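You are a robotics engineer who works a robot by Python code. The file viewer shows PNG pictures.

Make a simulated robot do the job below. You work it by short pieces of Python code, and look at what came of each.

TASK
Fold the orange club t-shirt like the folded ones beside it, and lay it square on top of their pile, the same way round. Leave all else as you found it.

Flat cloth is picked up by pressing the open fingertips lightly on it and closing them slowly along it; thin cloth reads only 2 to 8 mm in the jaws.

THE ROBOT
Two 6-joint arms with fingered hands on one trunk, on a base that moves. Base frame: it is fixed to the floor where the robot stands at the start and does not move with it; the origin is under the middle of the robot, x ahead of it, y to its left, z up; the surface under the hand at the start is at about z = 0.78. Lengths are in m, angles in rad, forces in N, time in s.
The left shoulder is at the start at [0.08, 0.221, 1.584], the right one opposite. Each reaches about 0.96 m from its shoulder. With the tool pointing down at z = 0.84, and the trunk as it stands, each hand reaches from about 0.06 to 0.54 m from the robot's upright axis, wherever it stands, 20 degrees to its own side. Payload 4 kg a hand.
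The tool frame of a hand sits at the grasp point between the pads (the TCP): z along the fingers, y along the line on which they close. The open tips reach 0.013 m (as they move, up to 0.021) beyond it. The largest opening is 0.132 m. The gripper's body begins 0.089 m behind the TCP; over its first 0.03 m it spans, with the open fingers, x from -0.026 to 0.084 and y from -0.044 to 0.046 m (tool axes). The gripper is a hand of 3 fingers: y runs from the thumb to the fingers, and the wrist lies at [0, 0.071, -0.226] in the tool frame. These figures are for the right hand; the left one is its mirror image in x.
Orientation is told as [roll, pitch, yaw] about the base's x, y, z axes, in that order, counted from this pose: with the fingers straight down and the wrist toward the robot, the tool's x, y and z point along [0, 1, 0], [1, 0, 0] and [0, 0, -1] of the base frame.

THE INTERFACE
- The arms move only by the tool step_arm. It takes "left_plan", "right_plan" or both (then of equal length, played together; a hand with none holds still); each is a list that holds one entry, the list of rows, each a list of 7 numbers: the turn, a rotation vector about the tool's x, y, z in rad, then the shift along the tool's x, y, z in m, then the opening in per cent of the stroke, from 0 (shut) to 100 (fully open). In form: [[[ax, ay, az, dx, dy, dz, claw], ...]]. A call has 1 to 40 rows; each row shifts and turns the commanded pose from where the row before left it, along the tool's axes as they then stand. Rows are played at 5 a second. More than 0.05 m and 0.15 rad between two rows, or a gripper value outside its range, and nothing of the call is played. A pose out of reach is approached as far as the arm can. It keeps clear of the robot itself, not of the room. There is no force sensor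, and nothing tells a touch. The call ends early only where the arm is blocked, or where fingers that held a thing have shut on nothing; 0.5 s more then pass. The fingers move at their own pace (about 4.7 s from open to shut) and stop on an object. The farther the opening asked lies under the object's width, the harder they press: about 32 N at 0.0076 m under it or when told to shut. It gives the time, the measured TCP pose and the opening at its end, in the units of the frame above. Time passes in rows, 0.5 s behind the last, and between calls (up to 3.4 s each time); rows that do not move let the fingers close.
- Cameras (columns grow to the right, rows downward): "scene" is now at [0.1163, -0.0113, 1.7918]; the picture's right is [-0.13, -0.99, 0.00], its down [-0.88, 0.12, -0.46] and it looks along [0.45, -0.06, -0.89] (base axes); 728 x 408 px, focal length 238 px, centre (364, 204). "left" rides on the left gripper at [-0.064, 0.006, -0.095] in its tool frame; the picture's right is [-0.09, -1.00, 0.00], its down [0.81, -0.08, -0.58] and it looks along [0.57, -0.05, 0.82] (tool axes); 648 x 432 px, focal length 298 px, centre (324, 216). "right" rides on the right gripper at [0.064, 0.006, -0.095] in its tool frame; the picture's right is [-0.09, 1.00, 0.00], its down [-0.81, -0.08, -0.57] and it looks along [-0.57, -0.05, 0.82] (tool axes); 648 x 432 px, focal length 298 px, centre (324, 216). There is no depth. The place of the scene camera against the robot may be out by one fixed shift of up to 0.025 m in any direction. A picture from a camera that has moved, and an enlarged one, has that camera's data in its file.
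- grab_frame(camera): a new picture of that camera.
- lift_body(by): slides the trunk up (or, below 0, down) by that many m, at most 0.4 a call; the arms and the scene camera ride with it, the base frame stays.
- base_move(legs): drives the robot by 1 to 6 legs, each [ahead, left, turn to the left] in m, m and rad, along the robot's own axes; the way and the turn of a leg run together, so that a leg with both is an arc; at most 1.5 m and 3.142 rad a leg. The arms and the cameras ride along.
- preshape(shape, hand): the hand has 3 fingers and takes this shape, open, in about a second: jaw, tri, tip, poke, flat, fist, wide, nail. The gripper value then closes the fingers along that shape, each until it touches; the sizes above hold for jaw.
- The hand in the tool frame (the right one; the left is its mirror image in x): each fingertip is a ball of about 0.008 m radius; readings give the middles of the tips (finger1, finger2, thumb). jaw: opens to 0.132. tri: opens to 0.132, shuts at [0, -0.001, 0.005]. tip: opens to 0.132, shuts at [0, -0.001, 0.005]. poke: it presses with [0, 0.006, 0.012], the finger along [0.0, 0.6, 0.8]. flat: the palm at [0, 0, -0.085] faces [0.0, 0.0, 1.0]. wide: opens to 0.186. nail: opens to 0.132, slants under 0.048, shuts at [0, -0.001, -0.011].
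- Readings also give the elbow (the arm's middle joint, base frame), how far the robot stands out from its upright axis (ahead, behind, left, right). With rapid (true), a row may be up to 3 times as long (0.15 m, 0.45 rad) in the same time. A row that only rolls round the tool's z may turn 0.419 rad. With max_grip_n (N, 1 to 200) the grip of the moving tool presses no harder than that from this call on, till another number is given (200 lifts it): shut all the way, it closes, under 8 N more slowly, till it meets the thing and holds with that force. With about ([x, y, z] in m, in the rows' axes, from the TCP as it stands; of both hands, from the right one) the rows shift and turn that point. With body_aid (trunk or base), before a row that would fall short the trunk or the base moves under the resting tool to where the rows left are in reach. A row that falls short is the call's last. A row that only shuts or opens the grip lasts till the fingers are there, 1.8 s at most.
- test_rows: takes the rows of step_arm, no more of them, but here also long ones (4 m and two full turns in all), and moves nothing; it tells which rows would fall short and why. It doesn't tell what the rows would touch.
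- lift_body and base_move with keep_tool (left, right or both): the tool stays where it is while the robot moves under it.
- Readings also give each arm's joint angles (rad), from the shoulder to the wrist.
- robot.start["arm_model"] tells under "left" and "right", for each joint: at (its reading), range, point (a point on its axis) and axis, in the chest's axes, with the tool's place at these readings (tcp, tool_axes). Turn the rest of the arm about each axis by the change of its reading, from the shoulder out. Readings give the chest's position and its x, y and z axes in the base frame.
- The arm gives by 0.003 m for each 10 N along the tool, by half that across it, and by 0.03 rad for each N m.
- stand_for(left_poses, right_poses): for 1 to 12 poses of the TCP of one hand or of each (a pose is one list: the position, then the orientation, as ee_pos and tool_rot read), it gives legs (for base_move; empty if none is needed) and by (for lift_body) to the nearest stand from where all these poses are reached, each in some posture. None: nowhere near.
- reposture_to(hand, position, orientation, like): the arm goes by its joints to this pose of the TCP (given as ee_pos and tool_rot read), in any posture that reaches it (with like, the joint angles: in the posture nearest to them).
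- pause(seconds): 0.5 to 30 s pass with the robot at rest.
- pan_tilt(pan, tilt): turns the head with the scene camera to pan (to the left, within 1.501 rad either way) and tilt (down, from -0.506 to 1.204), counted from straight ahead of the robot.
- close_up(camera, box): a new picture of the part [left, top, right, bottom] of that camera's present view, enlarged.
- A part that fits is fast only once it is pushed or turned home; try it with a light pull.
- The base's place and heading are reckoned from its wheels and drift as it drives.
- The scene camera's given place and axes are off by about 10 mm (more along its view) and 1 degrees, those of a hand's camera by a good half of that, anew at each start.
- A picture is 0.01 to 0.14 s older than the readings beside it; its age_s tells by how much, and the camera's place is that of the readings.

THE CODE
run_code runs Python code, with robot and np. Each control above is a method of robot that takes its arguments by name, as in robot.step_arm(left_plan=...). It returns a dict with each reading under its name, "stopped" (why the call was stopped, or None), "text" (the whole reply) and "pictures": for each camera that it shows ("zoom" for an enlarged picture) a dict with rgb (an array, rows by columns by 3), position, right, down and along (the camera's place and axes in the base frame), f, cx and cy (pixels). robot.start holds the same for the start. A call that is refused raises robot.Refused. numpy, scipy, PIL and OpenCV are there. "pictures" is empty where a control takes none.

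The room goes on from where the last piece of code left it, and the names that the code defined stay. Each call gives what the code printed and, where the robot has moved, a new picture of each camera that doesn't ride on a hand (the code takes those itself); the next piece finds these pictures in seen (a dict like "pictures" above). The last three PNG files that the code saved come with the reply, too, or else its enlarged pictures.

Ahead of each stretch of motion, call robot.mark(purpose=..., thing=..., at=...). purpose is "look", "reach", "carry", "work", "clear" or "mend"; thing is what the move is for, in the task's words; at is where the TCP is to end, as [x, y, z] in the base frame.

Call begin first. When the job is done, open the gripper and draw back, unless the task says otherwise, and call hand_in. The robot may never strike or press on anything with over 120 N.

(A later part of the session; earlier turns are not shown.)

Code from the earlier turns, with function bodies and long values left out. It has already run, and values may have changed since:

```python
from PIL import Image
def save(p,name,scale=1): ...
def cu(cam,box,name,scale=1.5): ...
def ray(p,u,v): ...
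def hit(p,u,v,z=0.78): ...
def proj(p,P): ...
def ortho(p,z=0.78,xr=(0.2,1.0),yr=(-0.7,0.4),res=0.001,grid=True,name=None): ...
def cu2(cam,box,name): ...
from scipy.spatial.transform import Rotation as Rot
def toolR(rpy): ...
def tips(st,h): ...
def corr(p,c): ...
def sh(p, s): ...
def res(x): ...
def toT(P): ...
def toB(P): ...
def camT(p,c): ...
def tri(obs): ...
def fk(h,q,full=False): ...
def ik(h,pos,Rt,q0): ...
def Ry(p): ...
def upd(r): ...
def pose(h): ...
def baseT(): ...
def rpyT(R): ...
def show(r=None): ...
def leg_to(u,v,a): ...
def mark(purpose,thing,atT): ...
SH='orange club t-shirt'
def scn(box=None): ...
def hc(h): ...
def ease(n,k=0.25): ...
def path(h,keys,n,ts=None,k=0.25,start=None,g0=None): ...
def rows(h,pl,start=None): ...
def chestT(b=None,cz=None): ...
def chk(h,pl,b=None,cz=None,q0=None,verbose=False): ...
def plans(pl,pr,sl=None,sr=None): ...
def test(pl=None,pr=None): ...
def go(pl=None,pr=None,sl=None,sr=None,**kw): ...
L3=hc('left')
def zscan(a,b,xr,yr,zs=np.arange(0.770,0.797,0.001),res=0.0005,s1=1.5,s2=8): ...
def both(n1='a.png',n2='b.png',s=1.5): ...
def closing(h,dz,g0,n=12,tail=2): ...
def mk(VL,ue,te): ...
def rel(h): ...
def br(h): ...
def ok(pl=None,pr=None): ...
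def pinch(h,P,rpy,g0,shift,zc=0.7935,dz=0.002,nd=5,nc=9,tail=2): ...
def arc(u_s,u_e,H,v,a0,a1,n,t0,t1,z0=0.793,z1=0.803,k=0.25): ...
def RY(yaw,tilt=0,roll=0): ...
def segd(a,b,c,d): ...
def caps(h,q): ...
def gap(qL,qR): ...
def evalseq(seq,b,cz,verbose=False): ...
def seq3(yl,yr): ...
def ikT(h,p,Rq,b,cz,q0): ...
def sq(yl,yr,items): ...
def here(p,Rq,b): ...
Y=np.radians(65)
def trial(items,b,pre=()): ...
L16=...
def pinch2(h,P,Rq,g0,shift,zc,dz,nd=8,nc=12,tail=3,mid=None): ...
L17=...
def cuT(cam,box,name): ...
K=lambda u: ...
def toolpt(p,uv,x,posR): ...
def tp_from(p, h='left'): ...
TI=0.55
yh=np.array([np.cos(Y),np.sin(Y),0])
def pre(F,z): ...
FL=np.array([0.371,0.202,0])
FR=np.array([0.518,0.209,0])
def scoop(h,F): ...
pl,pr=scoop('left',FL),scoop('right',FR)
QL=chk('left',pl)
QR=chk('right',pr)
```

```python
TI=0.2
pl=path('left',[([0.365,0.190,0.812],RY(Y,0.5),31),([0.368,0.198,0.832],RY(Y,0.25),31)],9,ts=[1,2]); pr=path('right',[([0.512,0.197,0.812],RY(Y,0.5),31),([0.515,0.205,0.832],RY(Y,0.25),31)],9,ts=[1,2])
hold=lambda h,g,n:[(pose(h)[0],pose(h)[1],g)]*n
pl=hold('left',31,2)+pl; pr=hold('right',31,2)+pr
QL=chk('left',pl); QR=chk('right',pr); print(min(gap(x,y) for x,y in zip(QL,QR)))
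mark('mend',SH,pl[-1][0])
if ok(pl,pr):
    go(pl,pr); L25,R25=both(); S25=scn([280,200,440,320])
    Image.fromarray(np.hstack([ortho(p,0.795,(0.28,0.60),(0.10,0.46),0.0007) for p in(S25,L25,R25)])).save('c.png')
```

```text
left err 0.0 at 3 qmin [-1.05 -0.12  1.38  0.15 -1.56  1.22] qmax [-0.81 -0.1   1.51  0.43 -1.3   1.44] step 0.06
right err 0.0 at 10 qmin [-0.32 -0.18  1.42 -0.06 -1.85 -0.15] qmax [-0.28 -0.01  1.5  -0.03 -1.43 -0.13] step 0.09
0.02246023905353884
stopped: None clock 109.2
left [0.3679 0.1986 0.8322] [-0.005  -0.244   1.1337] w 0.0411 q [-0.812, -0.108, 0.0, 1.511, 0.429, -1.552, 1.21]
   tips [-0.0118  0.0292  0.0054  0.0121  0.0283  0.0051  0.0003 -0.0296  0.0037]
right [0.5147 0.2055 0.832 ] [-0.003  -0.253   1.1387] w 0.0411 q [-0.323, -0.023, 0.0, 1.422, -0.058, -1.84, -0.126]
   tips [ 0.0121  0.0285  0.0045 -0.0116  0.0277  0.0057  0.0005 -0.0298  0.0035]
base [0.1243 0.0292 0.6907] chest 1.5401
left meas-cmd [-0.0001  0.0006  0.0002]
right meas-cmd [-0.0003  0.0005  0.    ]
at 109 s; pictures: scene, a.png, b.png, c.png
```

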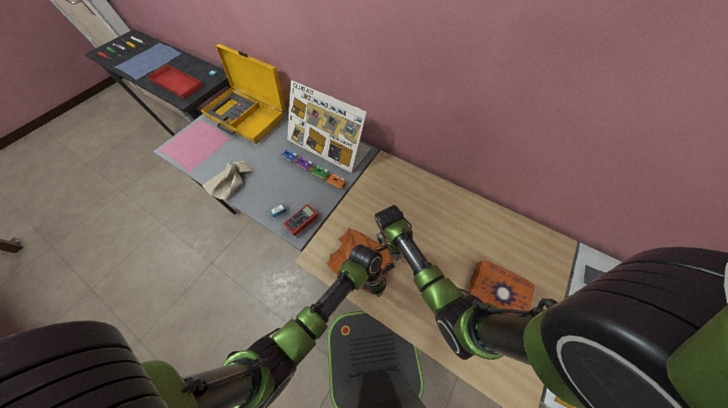

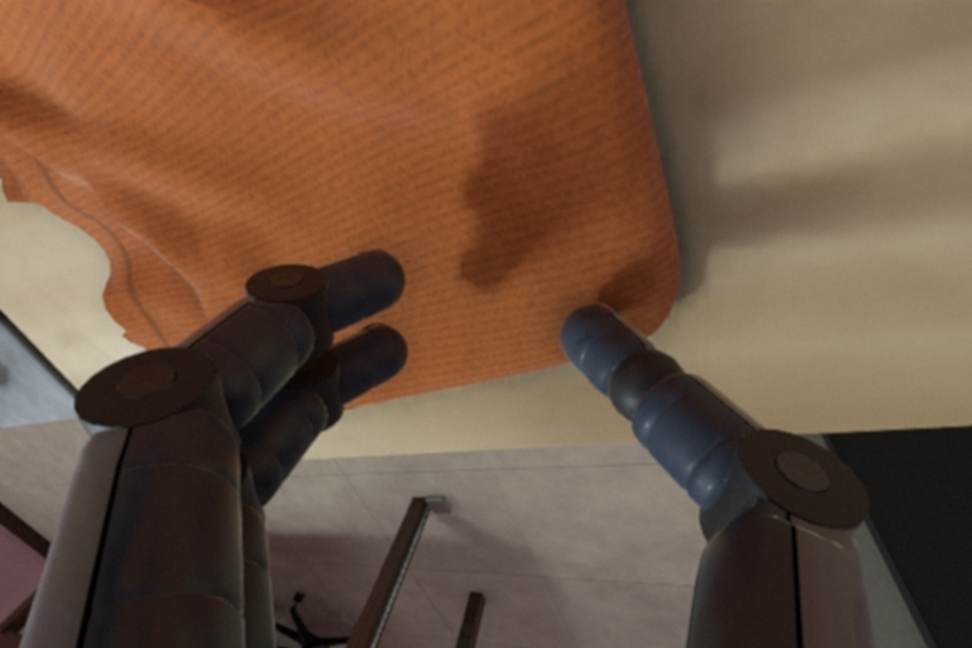

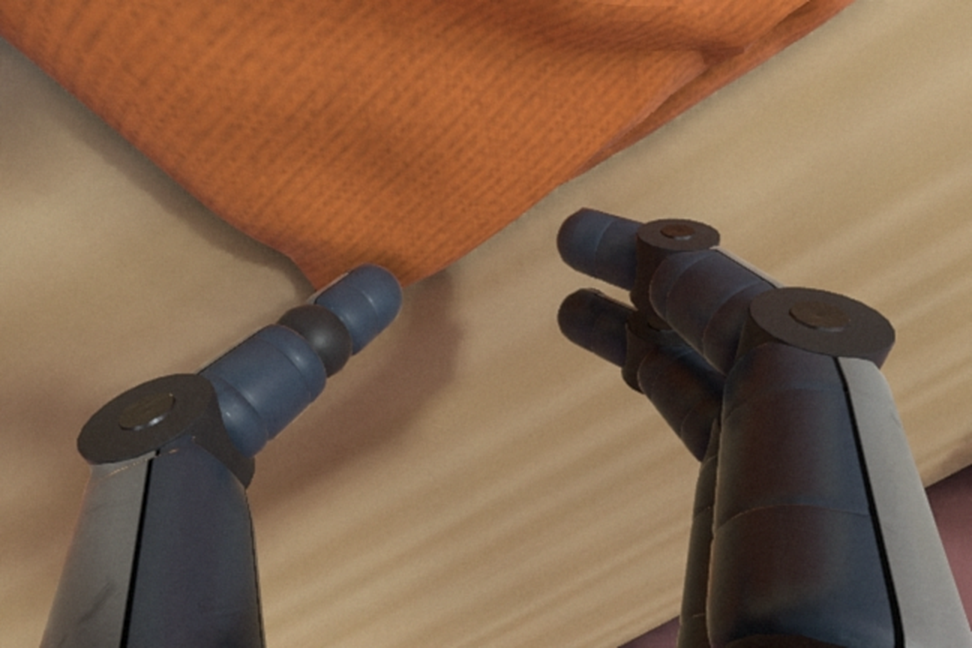

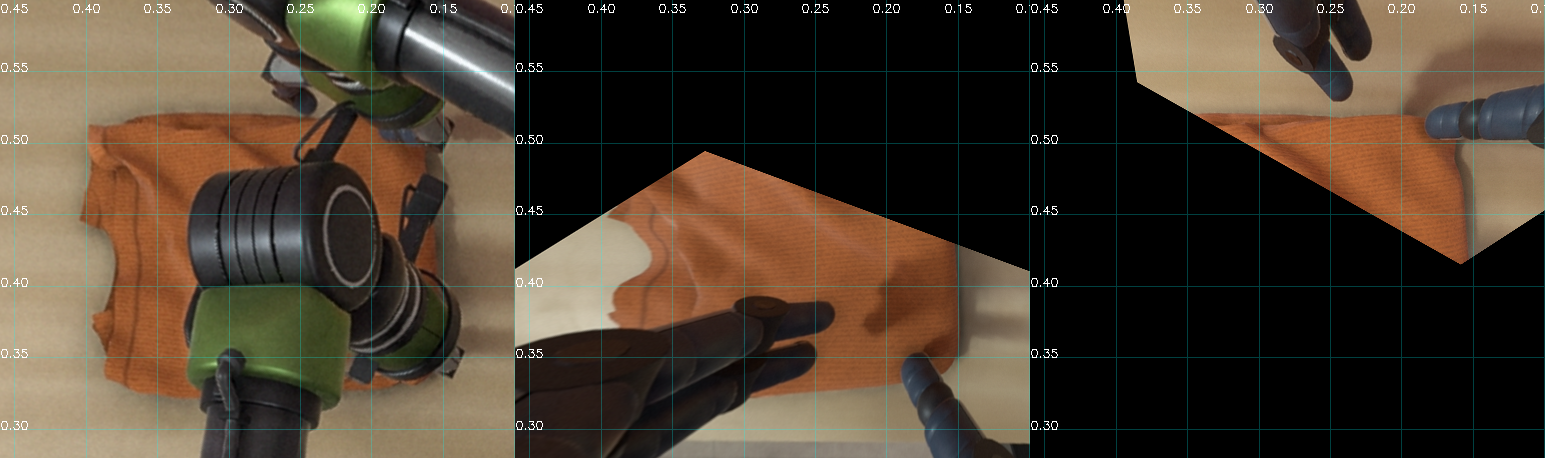

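```python
YL,YR=np.radians(76),np.radians(63)
def grab(h,F,yaw):
    def ps(sep,zf=0.005):
        th=min(0.45,np.arcsin(min(1,0.0115/sep))); Rq=RY(yaw,th); return np.array(F)-Rq@[0,sep/2-0.0005,zf],Rq
    p,Rq=ps(0.058)
    pl=path(h,[(p+[0,0,0.022],Rq,31),(p,Rq,31)],7,ts=[1,2]); pl.append(pl[-1]); n=12
    for i in range(n+3):
        t=min(1,(i+1)/n); s=min(1,max(0,(i-0.5)/(n-1.5)))
        p,Rq=ps(0.058-0.038*s,0.005-0.002*s); pl.append((p,Rq,31*(1-t)))
    return pl
pl,pr=grab('left',[0.357,0.196,0.7965],YL),grab('right',[0.502,0.202,0.7965],YR)
QL=chk('left',pl); QR=chk('right',pr); print(min(gap(x,y) for x,y in zip(QL,QR)))
mark('reach',SH,pl[-1][0])
if ok(pl,pr):
    go(pl,pr); L26,R26=both(); z=cu('scene',[300,205,440,310],'c.png')
```

```text
left err 0.0 at 11 qmin [-1.01 -0.13  1.39  0.26 -1.54  1.25] qmax [-0.82 -0.1   1.51  0.51 -1.28  1.57] step 0.08
right err 0.0 at 10 qmin [-0.34 -0.16  1.34 -0.06 -1.86 -0.12] qmax [-0.32 -0.03  1.45 -0.02 -1.53 -0.07] step 0.06
0.007240585659372932
stopped: None clock 114.1
left [0.3558 0.1851 0.7956] [-0.002  -0.456   1.3287] w 0.0159 q [-1.012, -0.103, 0.0, 1.386, 0.255, -1.271, 1.574]
   tips [-0.0116  0.0123  0.0032  0.0122  0.0087  0.002   0.0007 -0.0091  0.0001]
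right [0.497  0.1924 0.7955] [ 0.002  -0.449   1.1017] w 0.0165 q [-0.33, -0.159, 0.0, 1.44, -0.019, -1.531, -0.079]
   tips [ 0.0108  0.0124  0.0031 -0.0121  0.0107  0.0021  0.001  -0.0087 -0.0001]
base [0.1243 0.0292 0.6907] chest 1.5401
left meas-cmd [ 0.0012 -0.0013  0.0005]
right meas-cmd [-0.0005 -0.0008  0.0004]
at 115 s; pictures: scene, a.png, b.png, c.png
```

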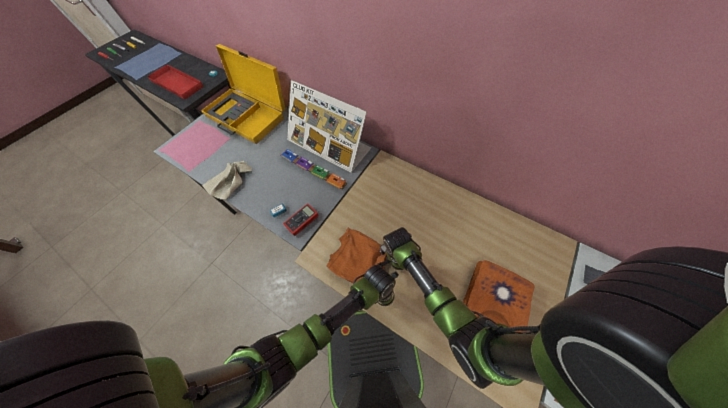

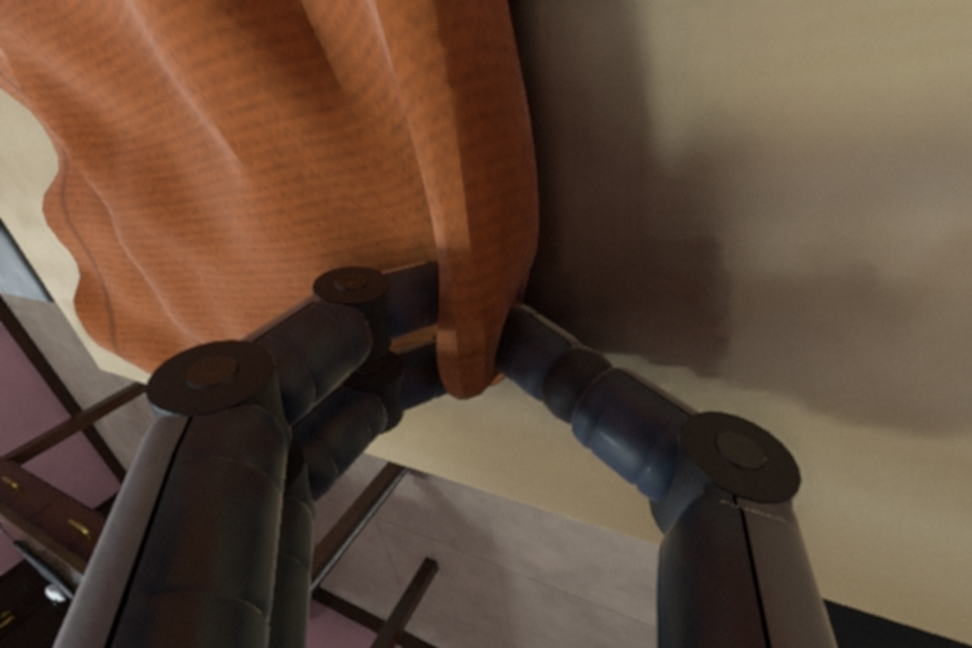

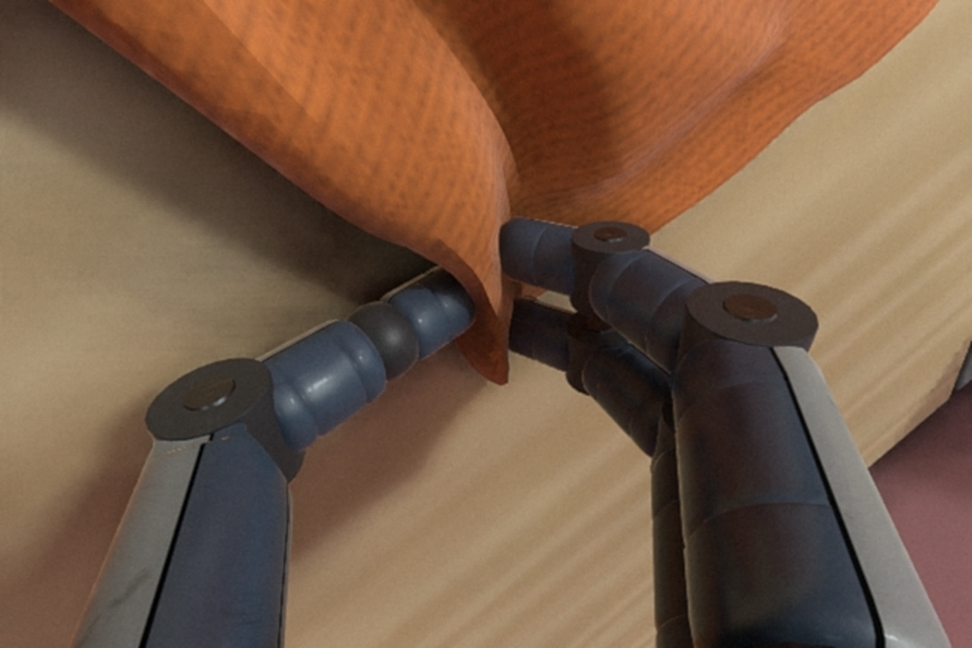

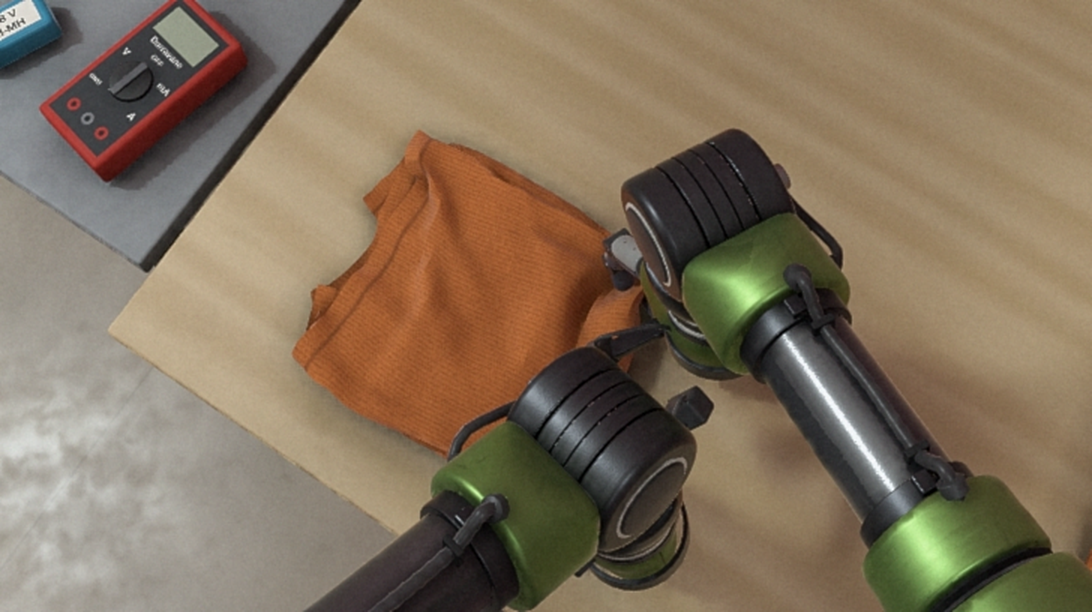

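```python
pL0,pR0=pose('left')[0],pose('right')[0]; M0=(pL0+pR0)/2; dH=(pR0-pL0)/2; dH[2]=0
def hands(M,psi,t):
    Rz=Rot.from_euler('z',psi-np.pi/2).as_matrix(); M=np.array(M,float)
    return (M-Rz@dH,RY(YL+psi-np.pi/2,t)),(M+Rz@dH,RY(YR+psi-np.pi/2,t))
vc=-0.233
for cz in (1.54,1.58):
  for bF in ((0.12,-0.19,np.radians(-8)),(0.12,-0.22,np.radians(0))):
    print(cz,np.round(bF,2))
    for (u,z) in ((0.39,1.09),(0.40,1.05),(0.52,0.97),(0.60,0.91),(0.65,0.865),(0.70,0.865)):
        for t in np.arange(0,1.5,0.1):
            e=evalseq([hands([u,vc,z],0,t)],bF,cz)
            if e[0]<0.001: break
        print('  ',u,z,'tilt',round(t,1),np.round(e,3))
b=baseT()
for cz in (1.54,1.58):
    for z in (0.85,0.95,1.02,1.09):
        for t in np.arange(0,1.5,0.1):
            e=evalseq([hands([M0[0],0.21,z],np.pi/2,t)],b,cz)
            if e[0]<0.001: break
        print(cz,'lift',z,round(t,1),np.round(e,3))
```

```text
1.54 [ 0.12 -0.19 -0.14]
   0.39 1.09 tilt 0.9 [ 0.    -0.01   1.968  2.422]
   0.4 1.05 tilt 0.7 [ 0.    -0.003  1.948  2.352]
   0.52 0.97 tilt 0.5 [0.    0.002 1.978 1.902]
   0.6 0.91 tilt 0.4 [0.    0.005 1.922 1.466]
   0.65 0.865 tilt 0.0 [0.    0.016 1.986 0.535]
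   0.7 0.865 tilt 0.2 [0.    0.013 1.827 0.465]
1.54 [ 0.12 -0.22  0.  ]
   0.39 1.09 tilt 0.9 [ 0.001 -0.01   2.007  2.412]
   0.4 1.05 tilt 0.7 [ 0.    -0.003  1.944  2.359]
   0.52 0.97 tilt 0.5 [0.    0.002 1.99  1.951]
   0.6 0.91 tilt 0.3 [0.    0.009 2.006 1.483]
   0.65 0.865 tilt 0.0 [0.    0.016 1.913 0.637]
   0.7 0.865 tilt 0.1 [0.    0.015 1.67  0.299]
1.58 [ 0.12 -0.19 -0.14]
   0.39 1.09 tilt 0.6 [0.    0.001 2.007 2.371]
   0.4 1.05 tilt 0.5 [0.    0.004 1.999 2.251]
   0.52 0.97 tilt 0.4 [0.    0.007 1.973 1.761]
   0.6 0.91 tilt 0.2 [0.    0.013 1.973 1.187]
   0.65 0.865 tilt 0.1 [0.    0.015 1.797 0.335]
   0.7 0.865 tilt 0.4 [0.    0.003 1.571 0.517]
1.58 [ 0.12 -0.22  0.  ]
   0.39 1.09 tilt 0.7 [ 0.    -0.003  1.938  2.37 ]
   0.4 1.05 tilt 0.6 [0.    0.001 1.898 2.27 ]
   0.52 0.97 tilt 0.4 [0.    0.006 1.984 1.816]
   0.6 0.91 tilt 0.2 [0.    0.013 1.959 1.253]
   0.65 0.865 tilt 0.1 [0.    0.015 1.718 0.563]
   0.7 0.865 tilt 0.3 [0.    0.008 1.547 0.607]
1.54 lift 0.85 0.2 [0.    0.013 1.954 1.46 ]
1.54 lift 0.95 0.5 [0.    0.004 1.935 1.924]
1.54 lift 1.02 0.7 [ 0.    -0.003  1.909  2.056]
1.54 lift 1.09 1.4 [ 0.016 -0.022  2.007  1.836]
1.58 lift 0.85 0.0 [0.    0.016 1.963 1.088]
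1.58 lift 0.95 0.4 [0.    0.008 1.935 1.788]
1.58 lift 1.02 0.6 [0.    0.001 1.898 1.985]
1.58 lift 1.09 0.7 [ 0.    -0.003  2.     2.125]
at 115 s; pictures: none, as the robot has not moved
```

```python
def hands(M,psi,t,yl=np.radians(62),yr=np.radians(70)):
    Rz=Rot.from_euler('z',psi-np.pi/2).as_matrix(); M=np.array(M,float); d=dH*(1+0.002/np.linalg.norm(dH))
    return (M-Rz@d,RY(yl+psi-np.pi/2,t)),(M+Rz@d,RY(yr+psi-np.pi/2,t))
cz=1.575; bF=(0.125,-0.205,np.radians(-4))
for (u,z,t) in ((0.39,1.085,0.8),(0.40,1.05,0.7),(0.52,0.97,0.5),(0.60,0.91,0.3),(0.65,0.865,0.12),(0.70,0.865,0.3)):
    print(u,z,np.round(evalseq([hands([u,vc,z],0,t)],bF,cz),3))
for z,t in ((0.85,0.45),(0.95,0.55),(1.02,0.7),(1.085,0.8)): print(z,np.round(evalseq([hands([M0[0],0.21,z],np.pi/2,t)],b,cz),3))
a_,b_=hands([0.39,vc,1.085],0,0.8); print(here(*a_,bF)[0],here(*b_,bF)[0])
```

```text
0.39 1.085 [0.    0.026 1.859 2.381]
0.4 1.05 [0.    0.026 1.816 2.295]
0.52 0.97 [0.    0.02  1.89  1.857]
0.6 0.91 [0.    0.013 1.915 1.352]
0.65 0.865 [0.    0.008 1.805 0.68 ]
0.7 0.865 [0.    0.012 1.63  0.585]
0.85 [0.    0.025 1.596 1.481]
0.95 [0.    0.025 1.77  1.851]
1.02 [0.    0.026 1.797 2.026]
1.085 [0.    0.026 1.964 2.163]
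[0.2829 0.2416 1.085 ] [0.3884 0.1416 1.085 ]
at 115 s; pictures: none, as the robot has not moved
```

```python
mark('carry',SH,[0.65,vc+0.07,0.865])
r=upd(robot.lift_body(by=0.035)); show(r)
def two(keys,n,ts=None,k=0.25,start=None,g0=None):
    H=[hands(*q[:3]) for q in keys]
    if ts is None:
        m0=(pose('left')[0]+pose('right')[0])/2 if start is None else (start[0][0]+start[1][0])/2
        P=np.array([m0]+[q[0] for q in keys]); ts=list(np.cumsum(np.linalg.norm(np.diff(P,axis=0),axis=1)+1e-4))
    return [path(h,[(x[i][0],x[i][1],q[3]) for x,q in zip(H,keys)],n,ts=ts,k=k,start=None if start is None else start[i],g0=g0) for i,h in enumerate(('left','right'))]
psi1=baseT()[2]-bF[2]; M1=here([0.39,vc,1.085],np.eye(3),bF)[0]
pl,pr=two([([0.426,0.205,0.90],np.pi/2,0.5,0),([0.424,0.215,0.98],np.pi/2,0.62,0),([0.41,0.212,1.045],np.radians(85),0.75,0),([0.375,0.20,1.075],np.radians(66),0.8,0),(M1,psi1,0.8,0)],26,ts=[1,2,3,4,5.1],k=0.2)
QL=chk('left',pl); QR=chk('right',pr); print(min(gap(x,y) for x,y in zip(QL,QR)), min(np.linalg.norm(a[0]-b[0]) for a,b in zip(pl,pr)))
if ok(pl,pr):
    go(pl,pr); L27,R27=both(); z=cu('scene',[280,220,460,370],'c.png')
```

```text
stopped: None clock 116.0
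left [0.3551 0.1864 0.829 ] [ 0.002  -0.454   1.3277] w 0.0156 q [-1.009, -0.103, 0.0, 1.381, 0.255, -1.269, 1.569]
   tips [-0.0116  0.0123  0.0032  0.0122  0.0087  0.002   0.0007 -0.0091  0.0001]
right [0.498  0.1931 0.8292] [ 0.     -0.447   1.1037] w 0.0162 q [-0.332, -0.155, 0.0, 1.433, -0.021, -1.527, -0.077]
   tips [ 0.0108  0.0124  0.0031 -0.0121  0.0107  0.0021  0.001  -0.0087 -0.0001]
base [0.1243 0.0292 0.6907] chest 1.5751
left err 0.0 at 0 qmin [-1.18 -0.68  1.39 -0.09 -1.85  0.54] qmax [-0.97 -0.1   2.47  0.25 -1.29  1.56] step 0.11
right err 0.0 at 22 qmin [-1.09 -0.52  1.44 -0.1  -1.86 -0.2 ] qmax [-0.33 -0.15  2.38  0.   -1.54  1.34] step 0.17
0.008614690678229155 0.14313805124117174
stopped: None clock 122.2
left [0.2821 0.2419 1.0854] [ 0.     -0.798   0.2717] w 0.015 q [-0.986, -0.688, 0.0, 2.464, -0.054, -1.691, 0.557]
   tips [-0.0125  0.0127  0.0043  0.0122  0.0087  0.002   0.     -0.0078  0.0001]
right [0.3876 0.1415 1.0856] [ 0.     -0.798   0.4107] w 0.0156 q [-1.107, -0.501, 0.0, 2.375, -0.101, -1.855, 1.358]
   tips [ 0.0123  0.0107  0.0032 -0.0121  0.0107  0.0021  0.0004 -0.0078 -0.0016]
base [0.1243 0.0292 0.6907] chest 1.5749
left meas-cmd [-0.0007  0.0003  0.0004]
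right meas-cmd [-0.0008 -0.0001  0.0006]
at 122 s; pictures: scene, a.png, b.png, c.png
```

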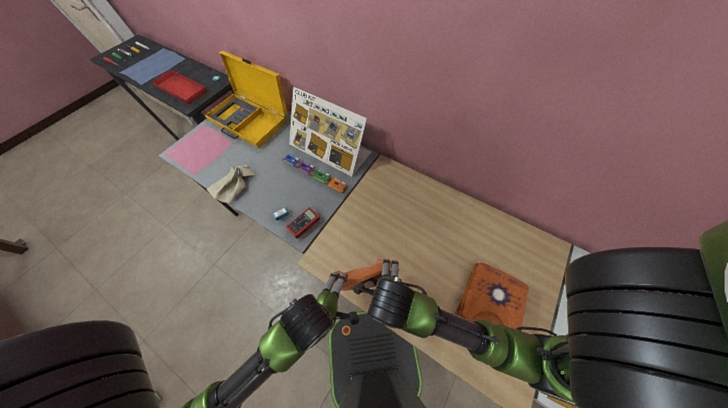

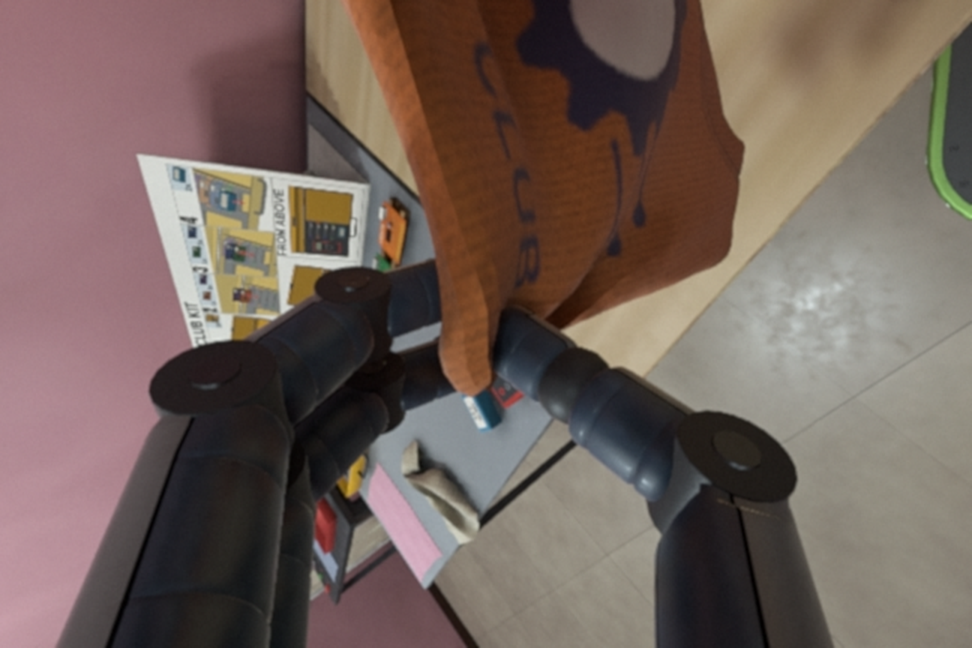

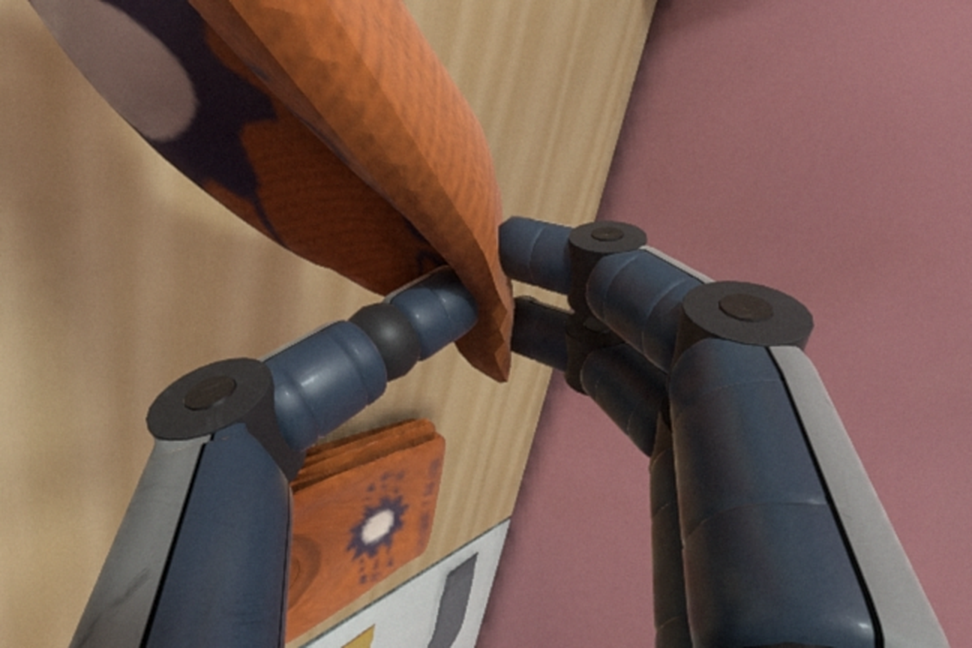

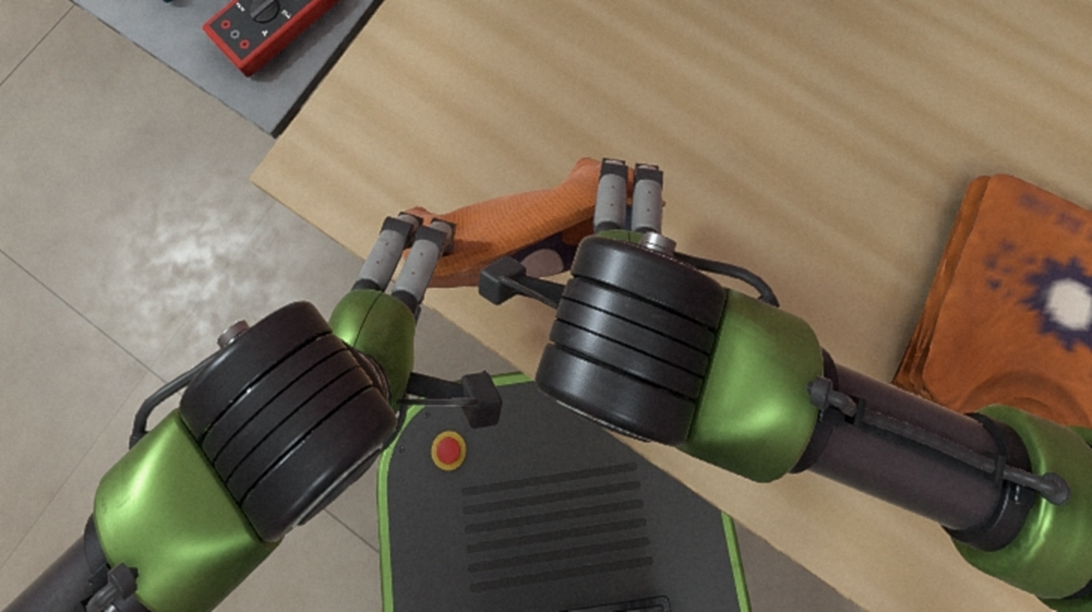

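```python
r=upd(robot.base_move(legs=[leg_to(*bF)])); show(r)
L28,R28=both(); S28=scn([300,200,460,330]); ortho(S28,0.835,(0.30,0.75),(-0.45,-0.02),0.0005,name='c.png');
```

```text
stopped: None clock 125.4
left [ 0.385  -0.1661  1.0853] [ 0.004  -0.798  -0.5033] w 0.015 q [-0.988, -0.688, 0.0, 2.464, -0.056, -1.693, 0.559]
   tips [-0.0125  0.0127  0.0043  0.0116  0.0081  0.0021  0.     -0.0078  0.0001]
right [ 0.3905 -0.3115  1.0855] [ 0.002  -0.798  -0.3623] w 0.0156 q [-1.107, -0.501, 0.0, 2.375, -0.101, -1.854, 1.356]
   tips [ 0.0123  0.0107  0.0032 -0.0121  0.0107  0.0021  0.0004 -0.0078 -0.0016]
base [ 0.1268 -0.2118 -0.0803] chest 1.5749
at 126 s; pictures: scene, a.png, b.png, c.png
```

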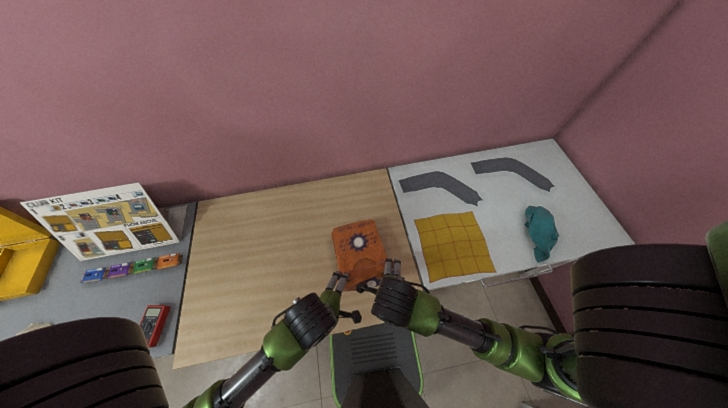

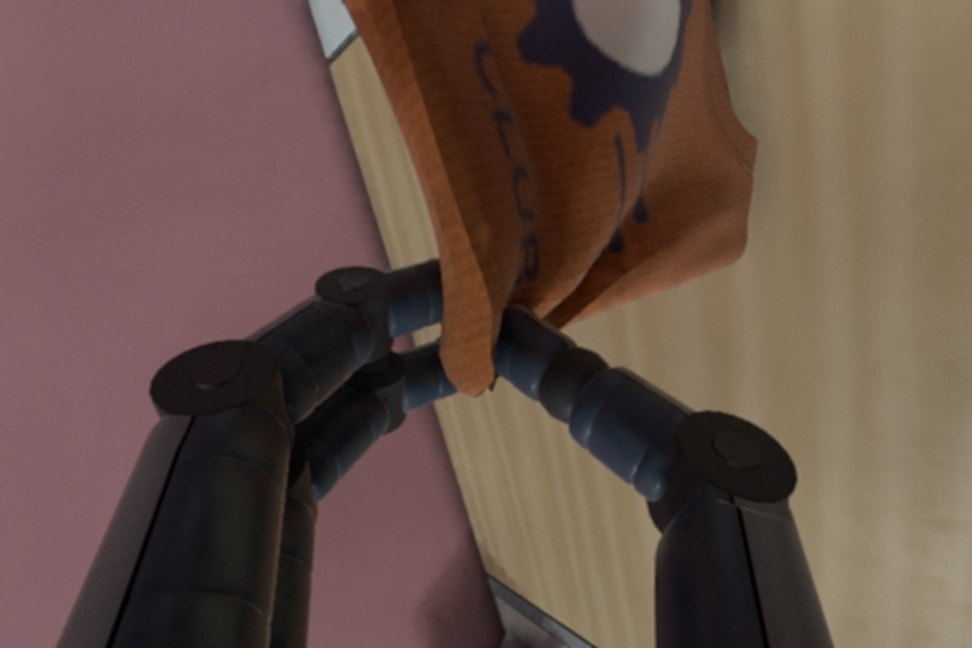

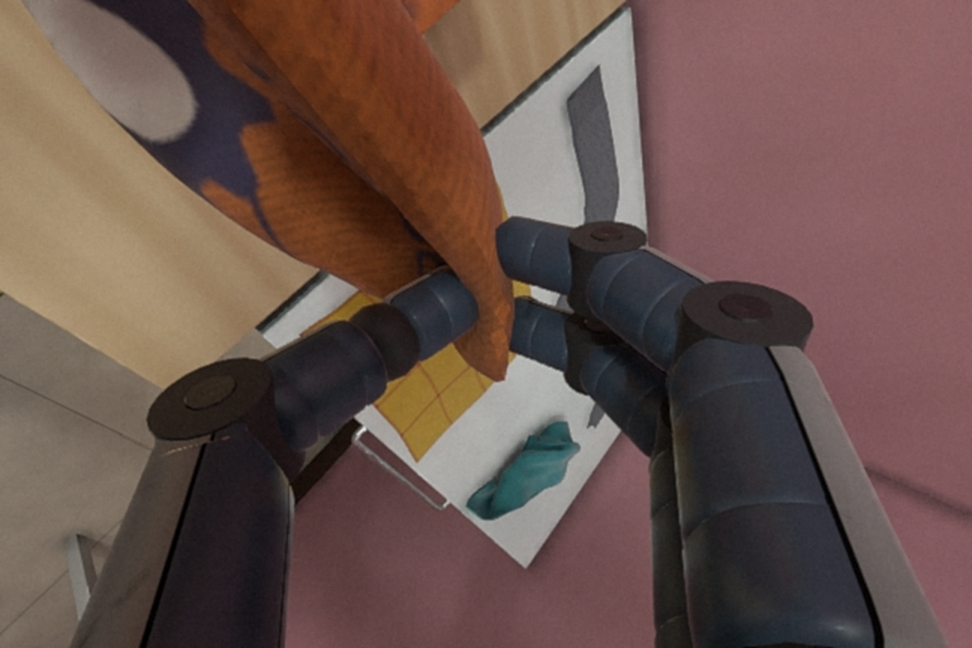

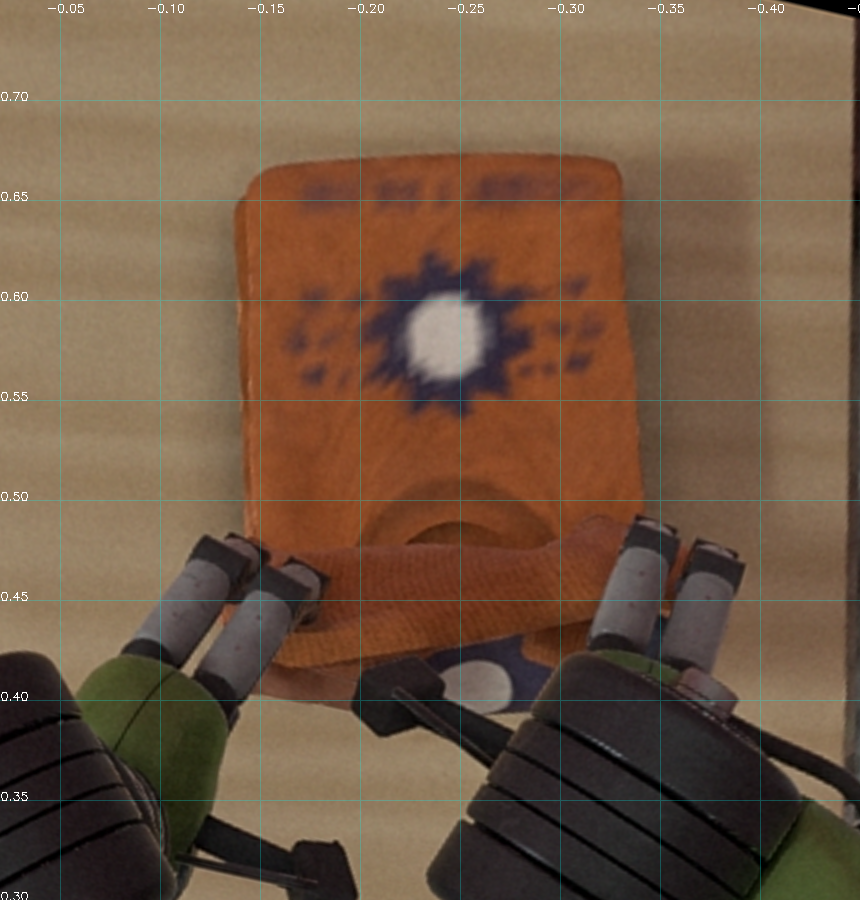

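```python
vc=-0.2395; ps=np.radians(1.0)
keys=[([0.405,vc-0.003,1.055],ps,0.72,0),([0.47,vc-0.002,1.025],ps,0.66,0),([0.555,vc-0.001,0.947],ps,0.45,0),([0.615,vc,0.892],ps,0.26,0),([0.648,vc,0.869],ps,0.12,0)]
pl,pr=two(keys,24,k=0.2)
QL=chk('left',pl); QR=chk('right',pr); print(min(gap(x,y) for x,y in zip(QL,QR)))
mark('carry',SH,pl[-1][0])
if ok(pl,pr):
    go(pl,pr); L29,R29=both(); S29=scn([310,205,420,310]); ortho(S29,0.85,(0.36,0.75),(-0.42,-0.06),0.0004,name='c.png')
```

```text
left err 0.0 at 3 qmin [-0.96 -0.67  0.82 -0.05 -1.9  -0.08] qmax [-0.31  0.43  2.46  0.01 -1.71  0.53] step 0.14
right err 0.0 at 18 qmin [-1.08 -0.49  0.65 -0.09 -1.86  0.5 ] qmax [-0.29  0.53  2.37  0.29 -1.68  1.33] step 0.16
0.007819858579638739
stopped: None clock 131.5
left [ 0.6438 -0.1673  0.869 ] [-0.005  -0.117  -0.4703] w 0.0141 q [-0.314, 0.41, 0.0, 0.84, -0.04, -1.829, -0.077]
   tips [-0.0115  0.0112  0.0027  0.0121  0.0078  0.0018  0.     -0.0078  0.0001]
right [ 0.653  -0.3105  0.8688] [-0.002  -0.117  -0.3253] w 0.0153 q [-0.297, 0.506, 0.0, 0.684, 0.288, -1.695, 0.504]
   tips [ 0.0123  0.0107  0.0032 -0.0117  0.01    0.0028  0.0001 -0.0081 -0.0001]
base [ 0.1268 -0.2118 -0.0803] chest 1.5749
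left meas-cmd [ 0.0008 -0.0003 -0.    ]
right meas-cmd [-0.      0.0016 -0.0002]
at 132 s; pictures: scene, a.png, b.png, c.png
```

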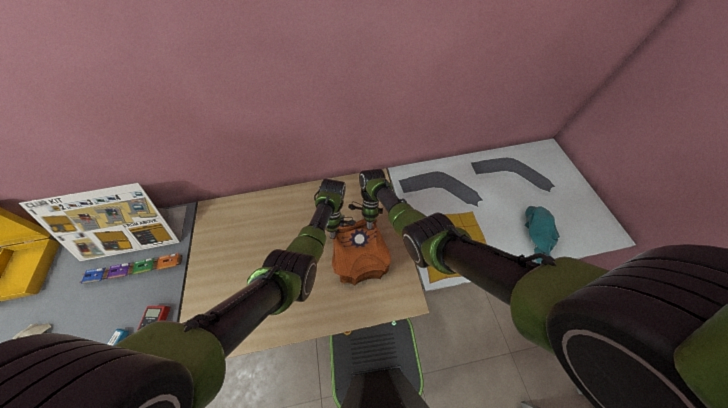

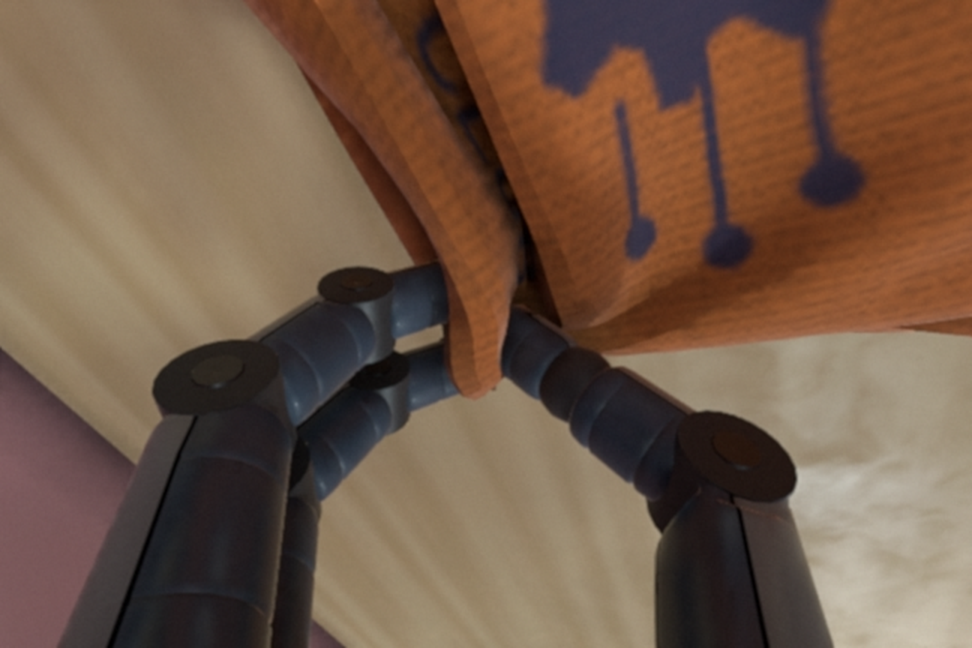

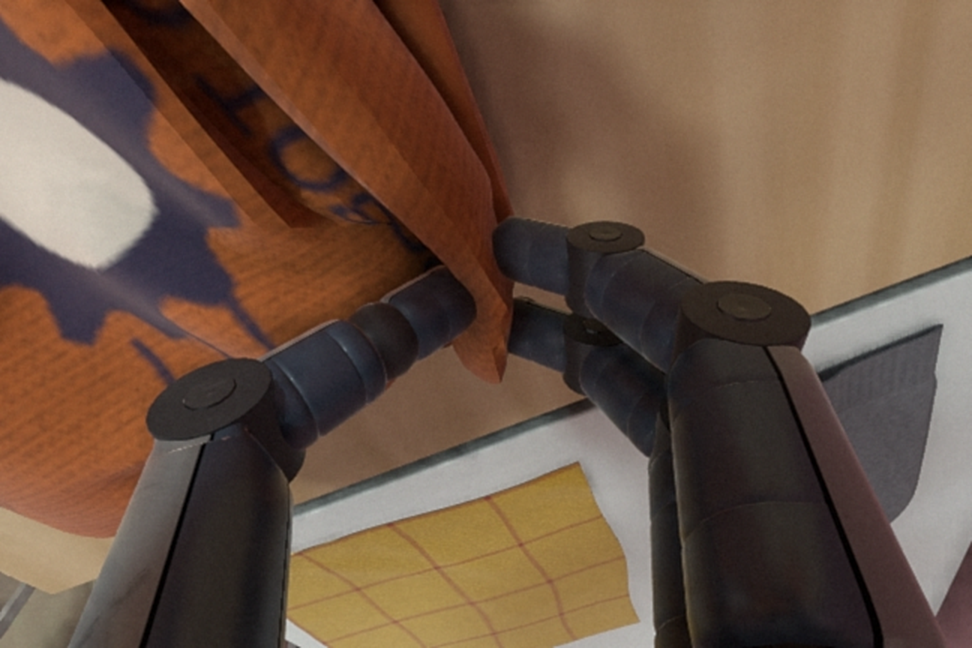

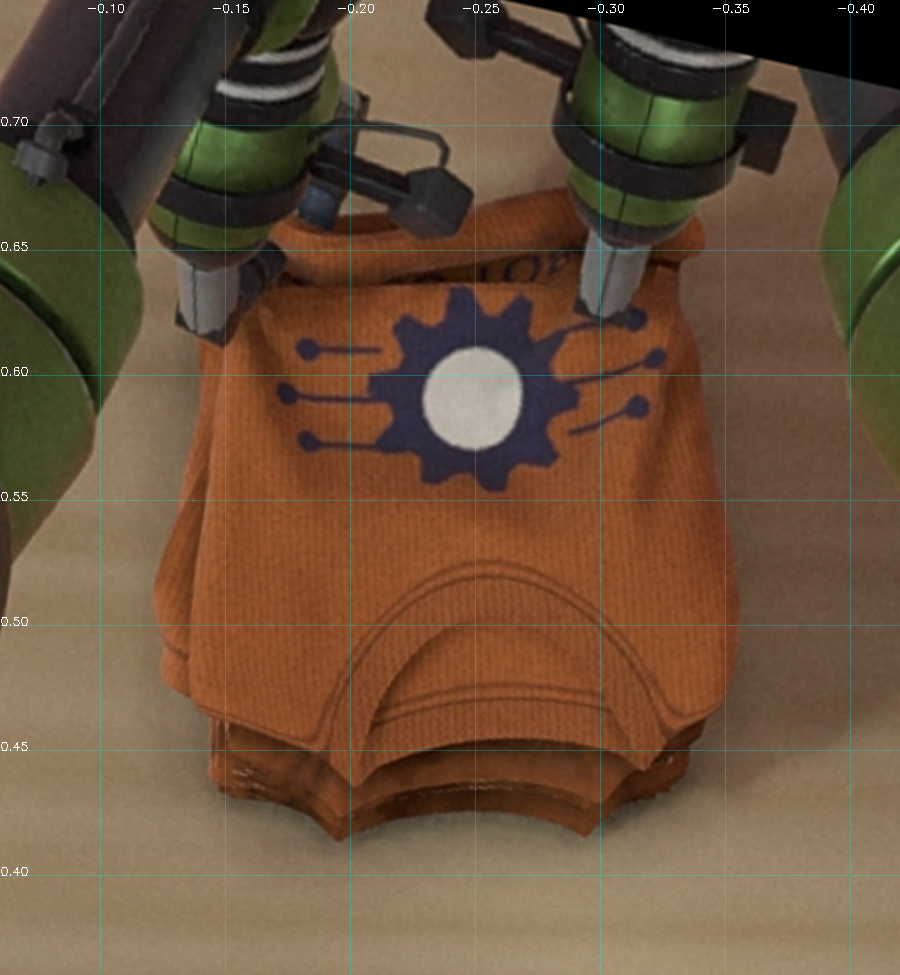

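```python
def opn(h):
    p,Rr=pose(h); y=Rr[:,1].copy(); y[2]=0
    return path(h,[(p+0.015*y+[0,0,0.005],Rr,26)],9,g0=11,k=0.1)
pl,pr=opn('left'),opn('right'); QL=chk('left',pl); QR=chk('right',pr); print(min(gap(x,y) for x,y in zip(QL,QR)))
mark('clear',SH,pl[-1][0])
if ok(pl,pr):
    go(pl,pr); L30,R30=both(); S30=scn([310,205,420,310]); ortho(S30,0.85,(0.36,0.75),(-0.42,-0.06),0.0004,name='c.png')
```

```text
left err 0.0 at 0 qmin [-0.31  0.43  0.75 -0.04 -1.83 -0.08] qmax [-0.31  0.48  0.82 -0.04 -1.81 -0.07] step 0.01
right err 0.0 at 0 qmin [-0.29  0.52  0.58  0.28 -1.69  0.48] qmax [-0.28  0.57  0.66  0.29 -1.67  0.5 ] step 0.01
0.00419640585005672
stopped: None clock 135.6
left [ 0.6568 -0.1737  0.8734] [-0.004  -0.117  -0.4703] w 0.0336 q [-0.318, 0.461, 0.0, 0.775, -0.04, -1.812, -0.073]
   tips [-0.012   0.0255  0.006   0.0124  0.0245  0.0056 -0.0001 -0.0267  0.0046]
right [ 0.6669 -0.3162  0.8737] [-0.002  -0.117  -0.3273] w 0.0342 q [-0.281, 0.555, 0.0, 0.616, 0.279, -1.681, 0.485]
   tips [ 0.0119  0.025   0.005  -0.0118  0.0251  0.0058  0.     -0.0275  0.0043]
base [ 0.1268 -0.2118 -0.0803] chest 1.5749
left meas-cmd [-0.0003  0.0003 -0.0006]
right meas-cmd [-0.0002 -0.001  -0.0001]
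at 136 s; pictures: scene, a.png, b.png, c.png
```

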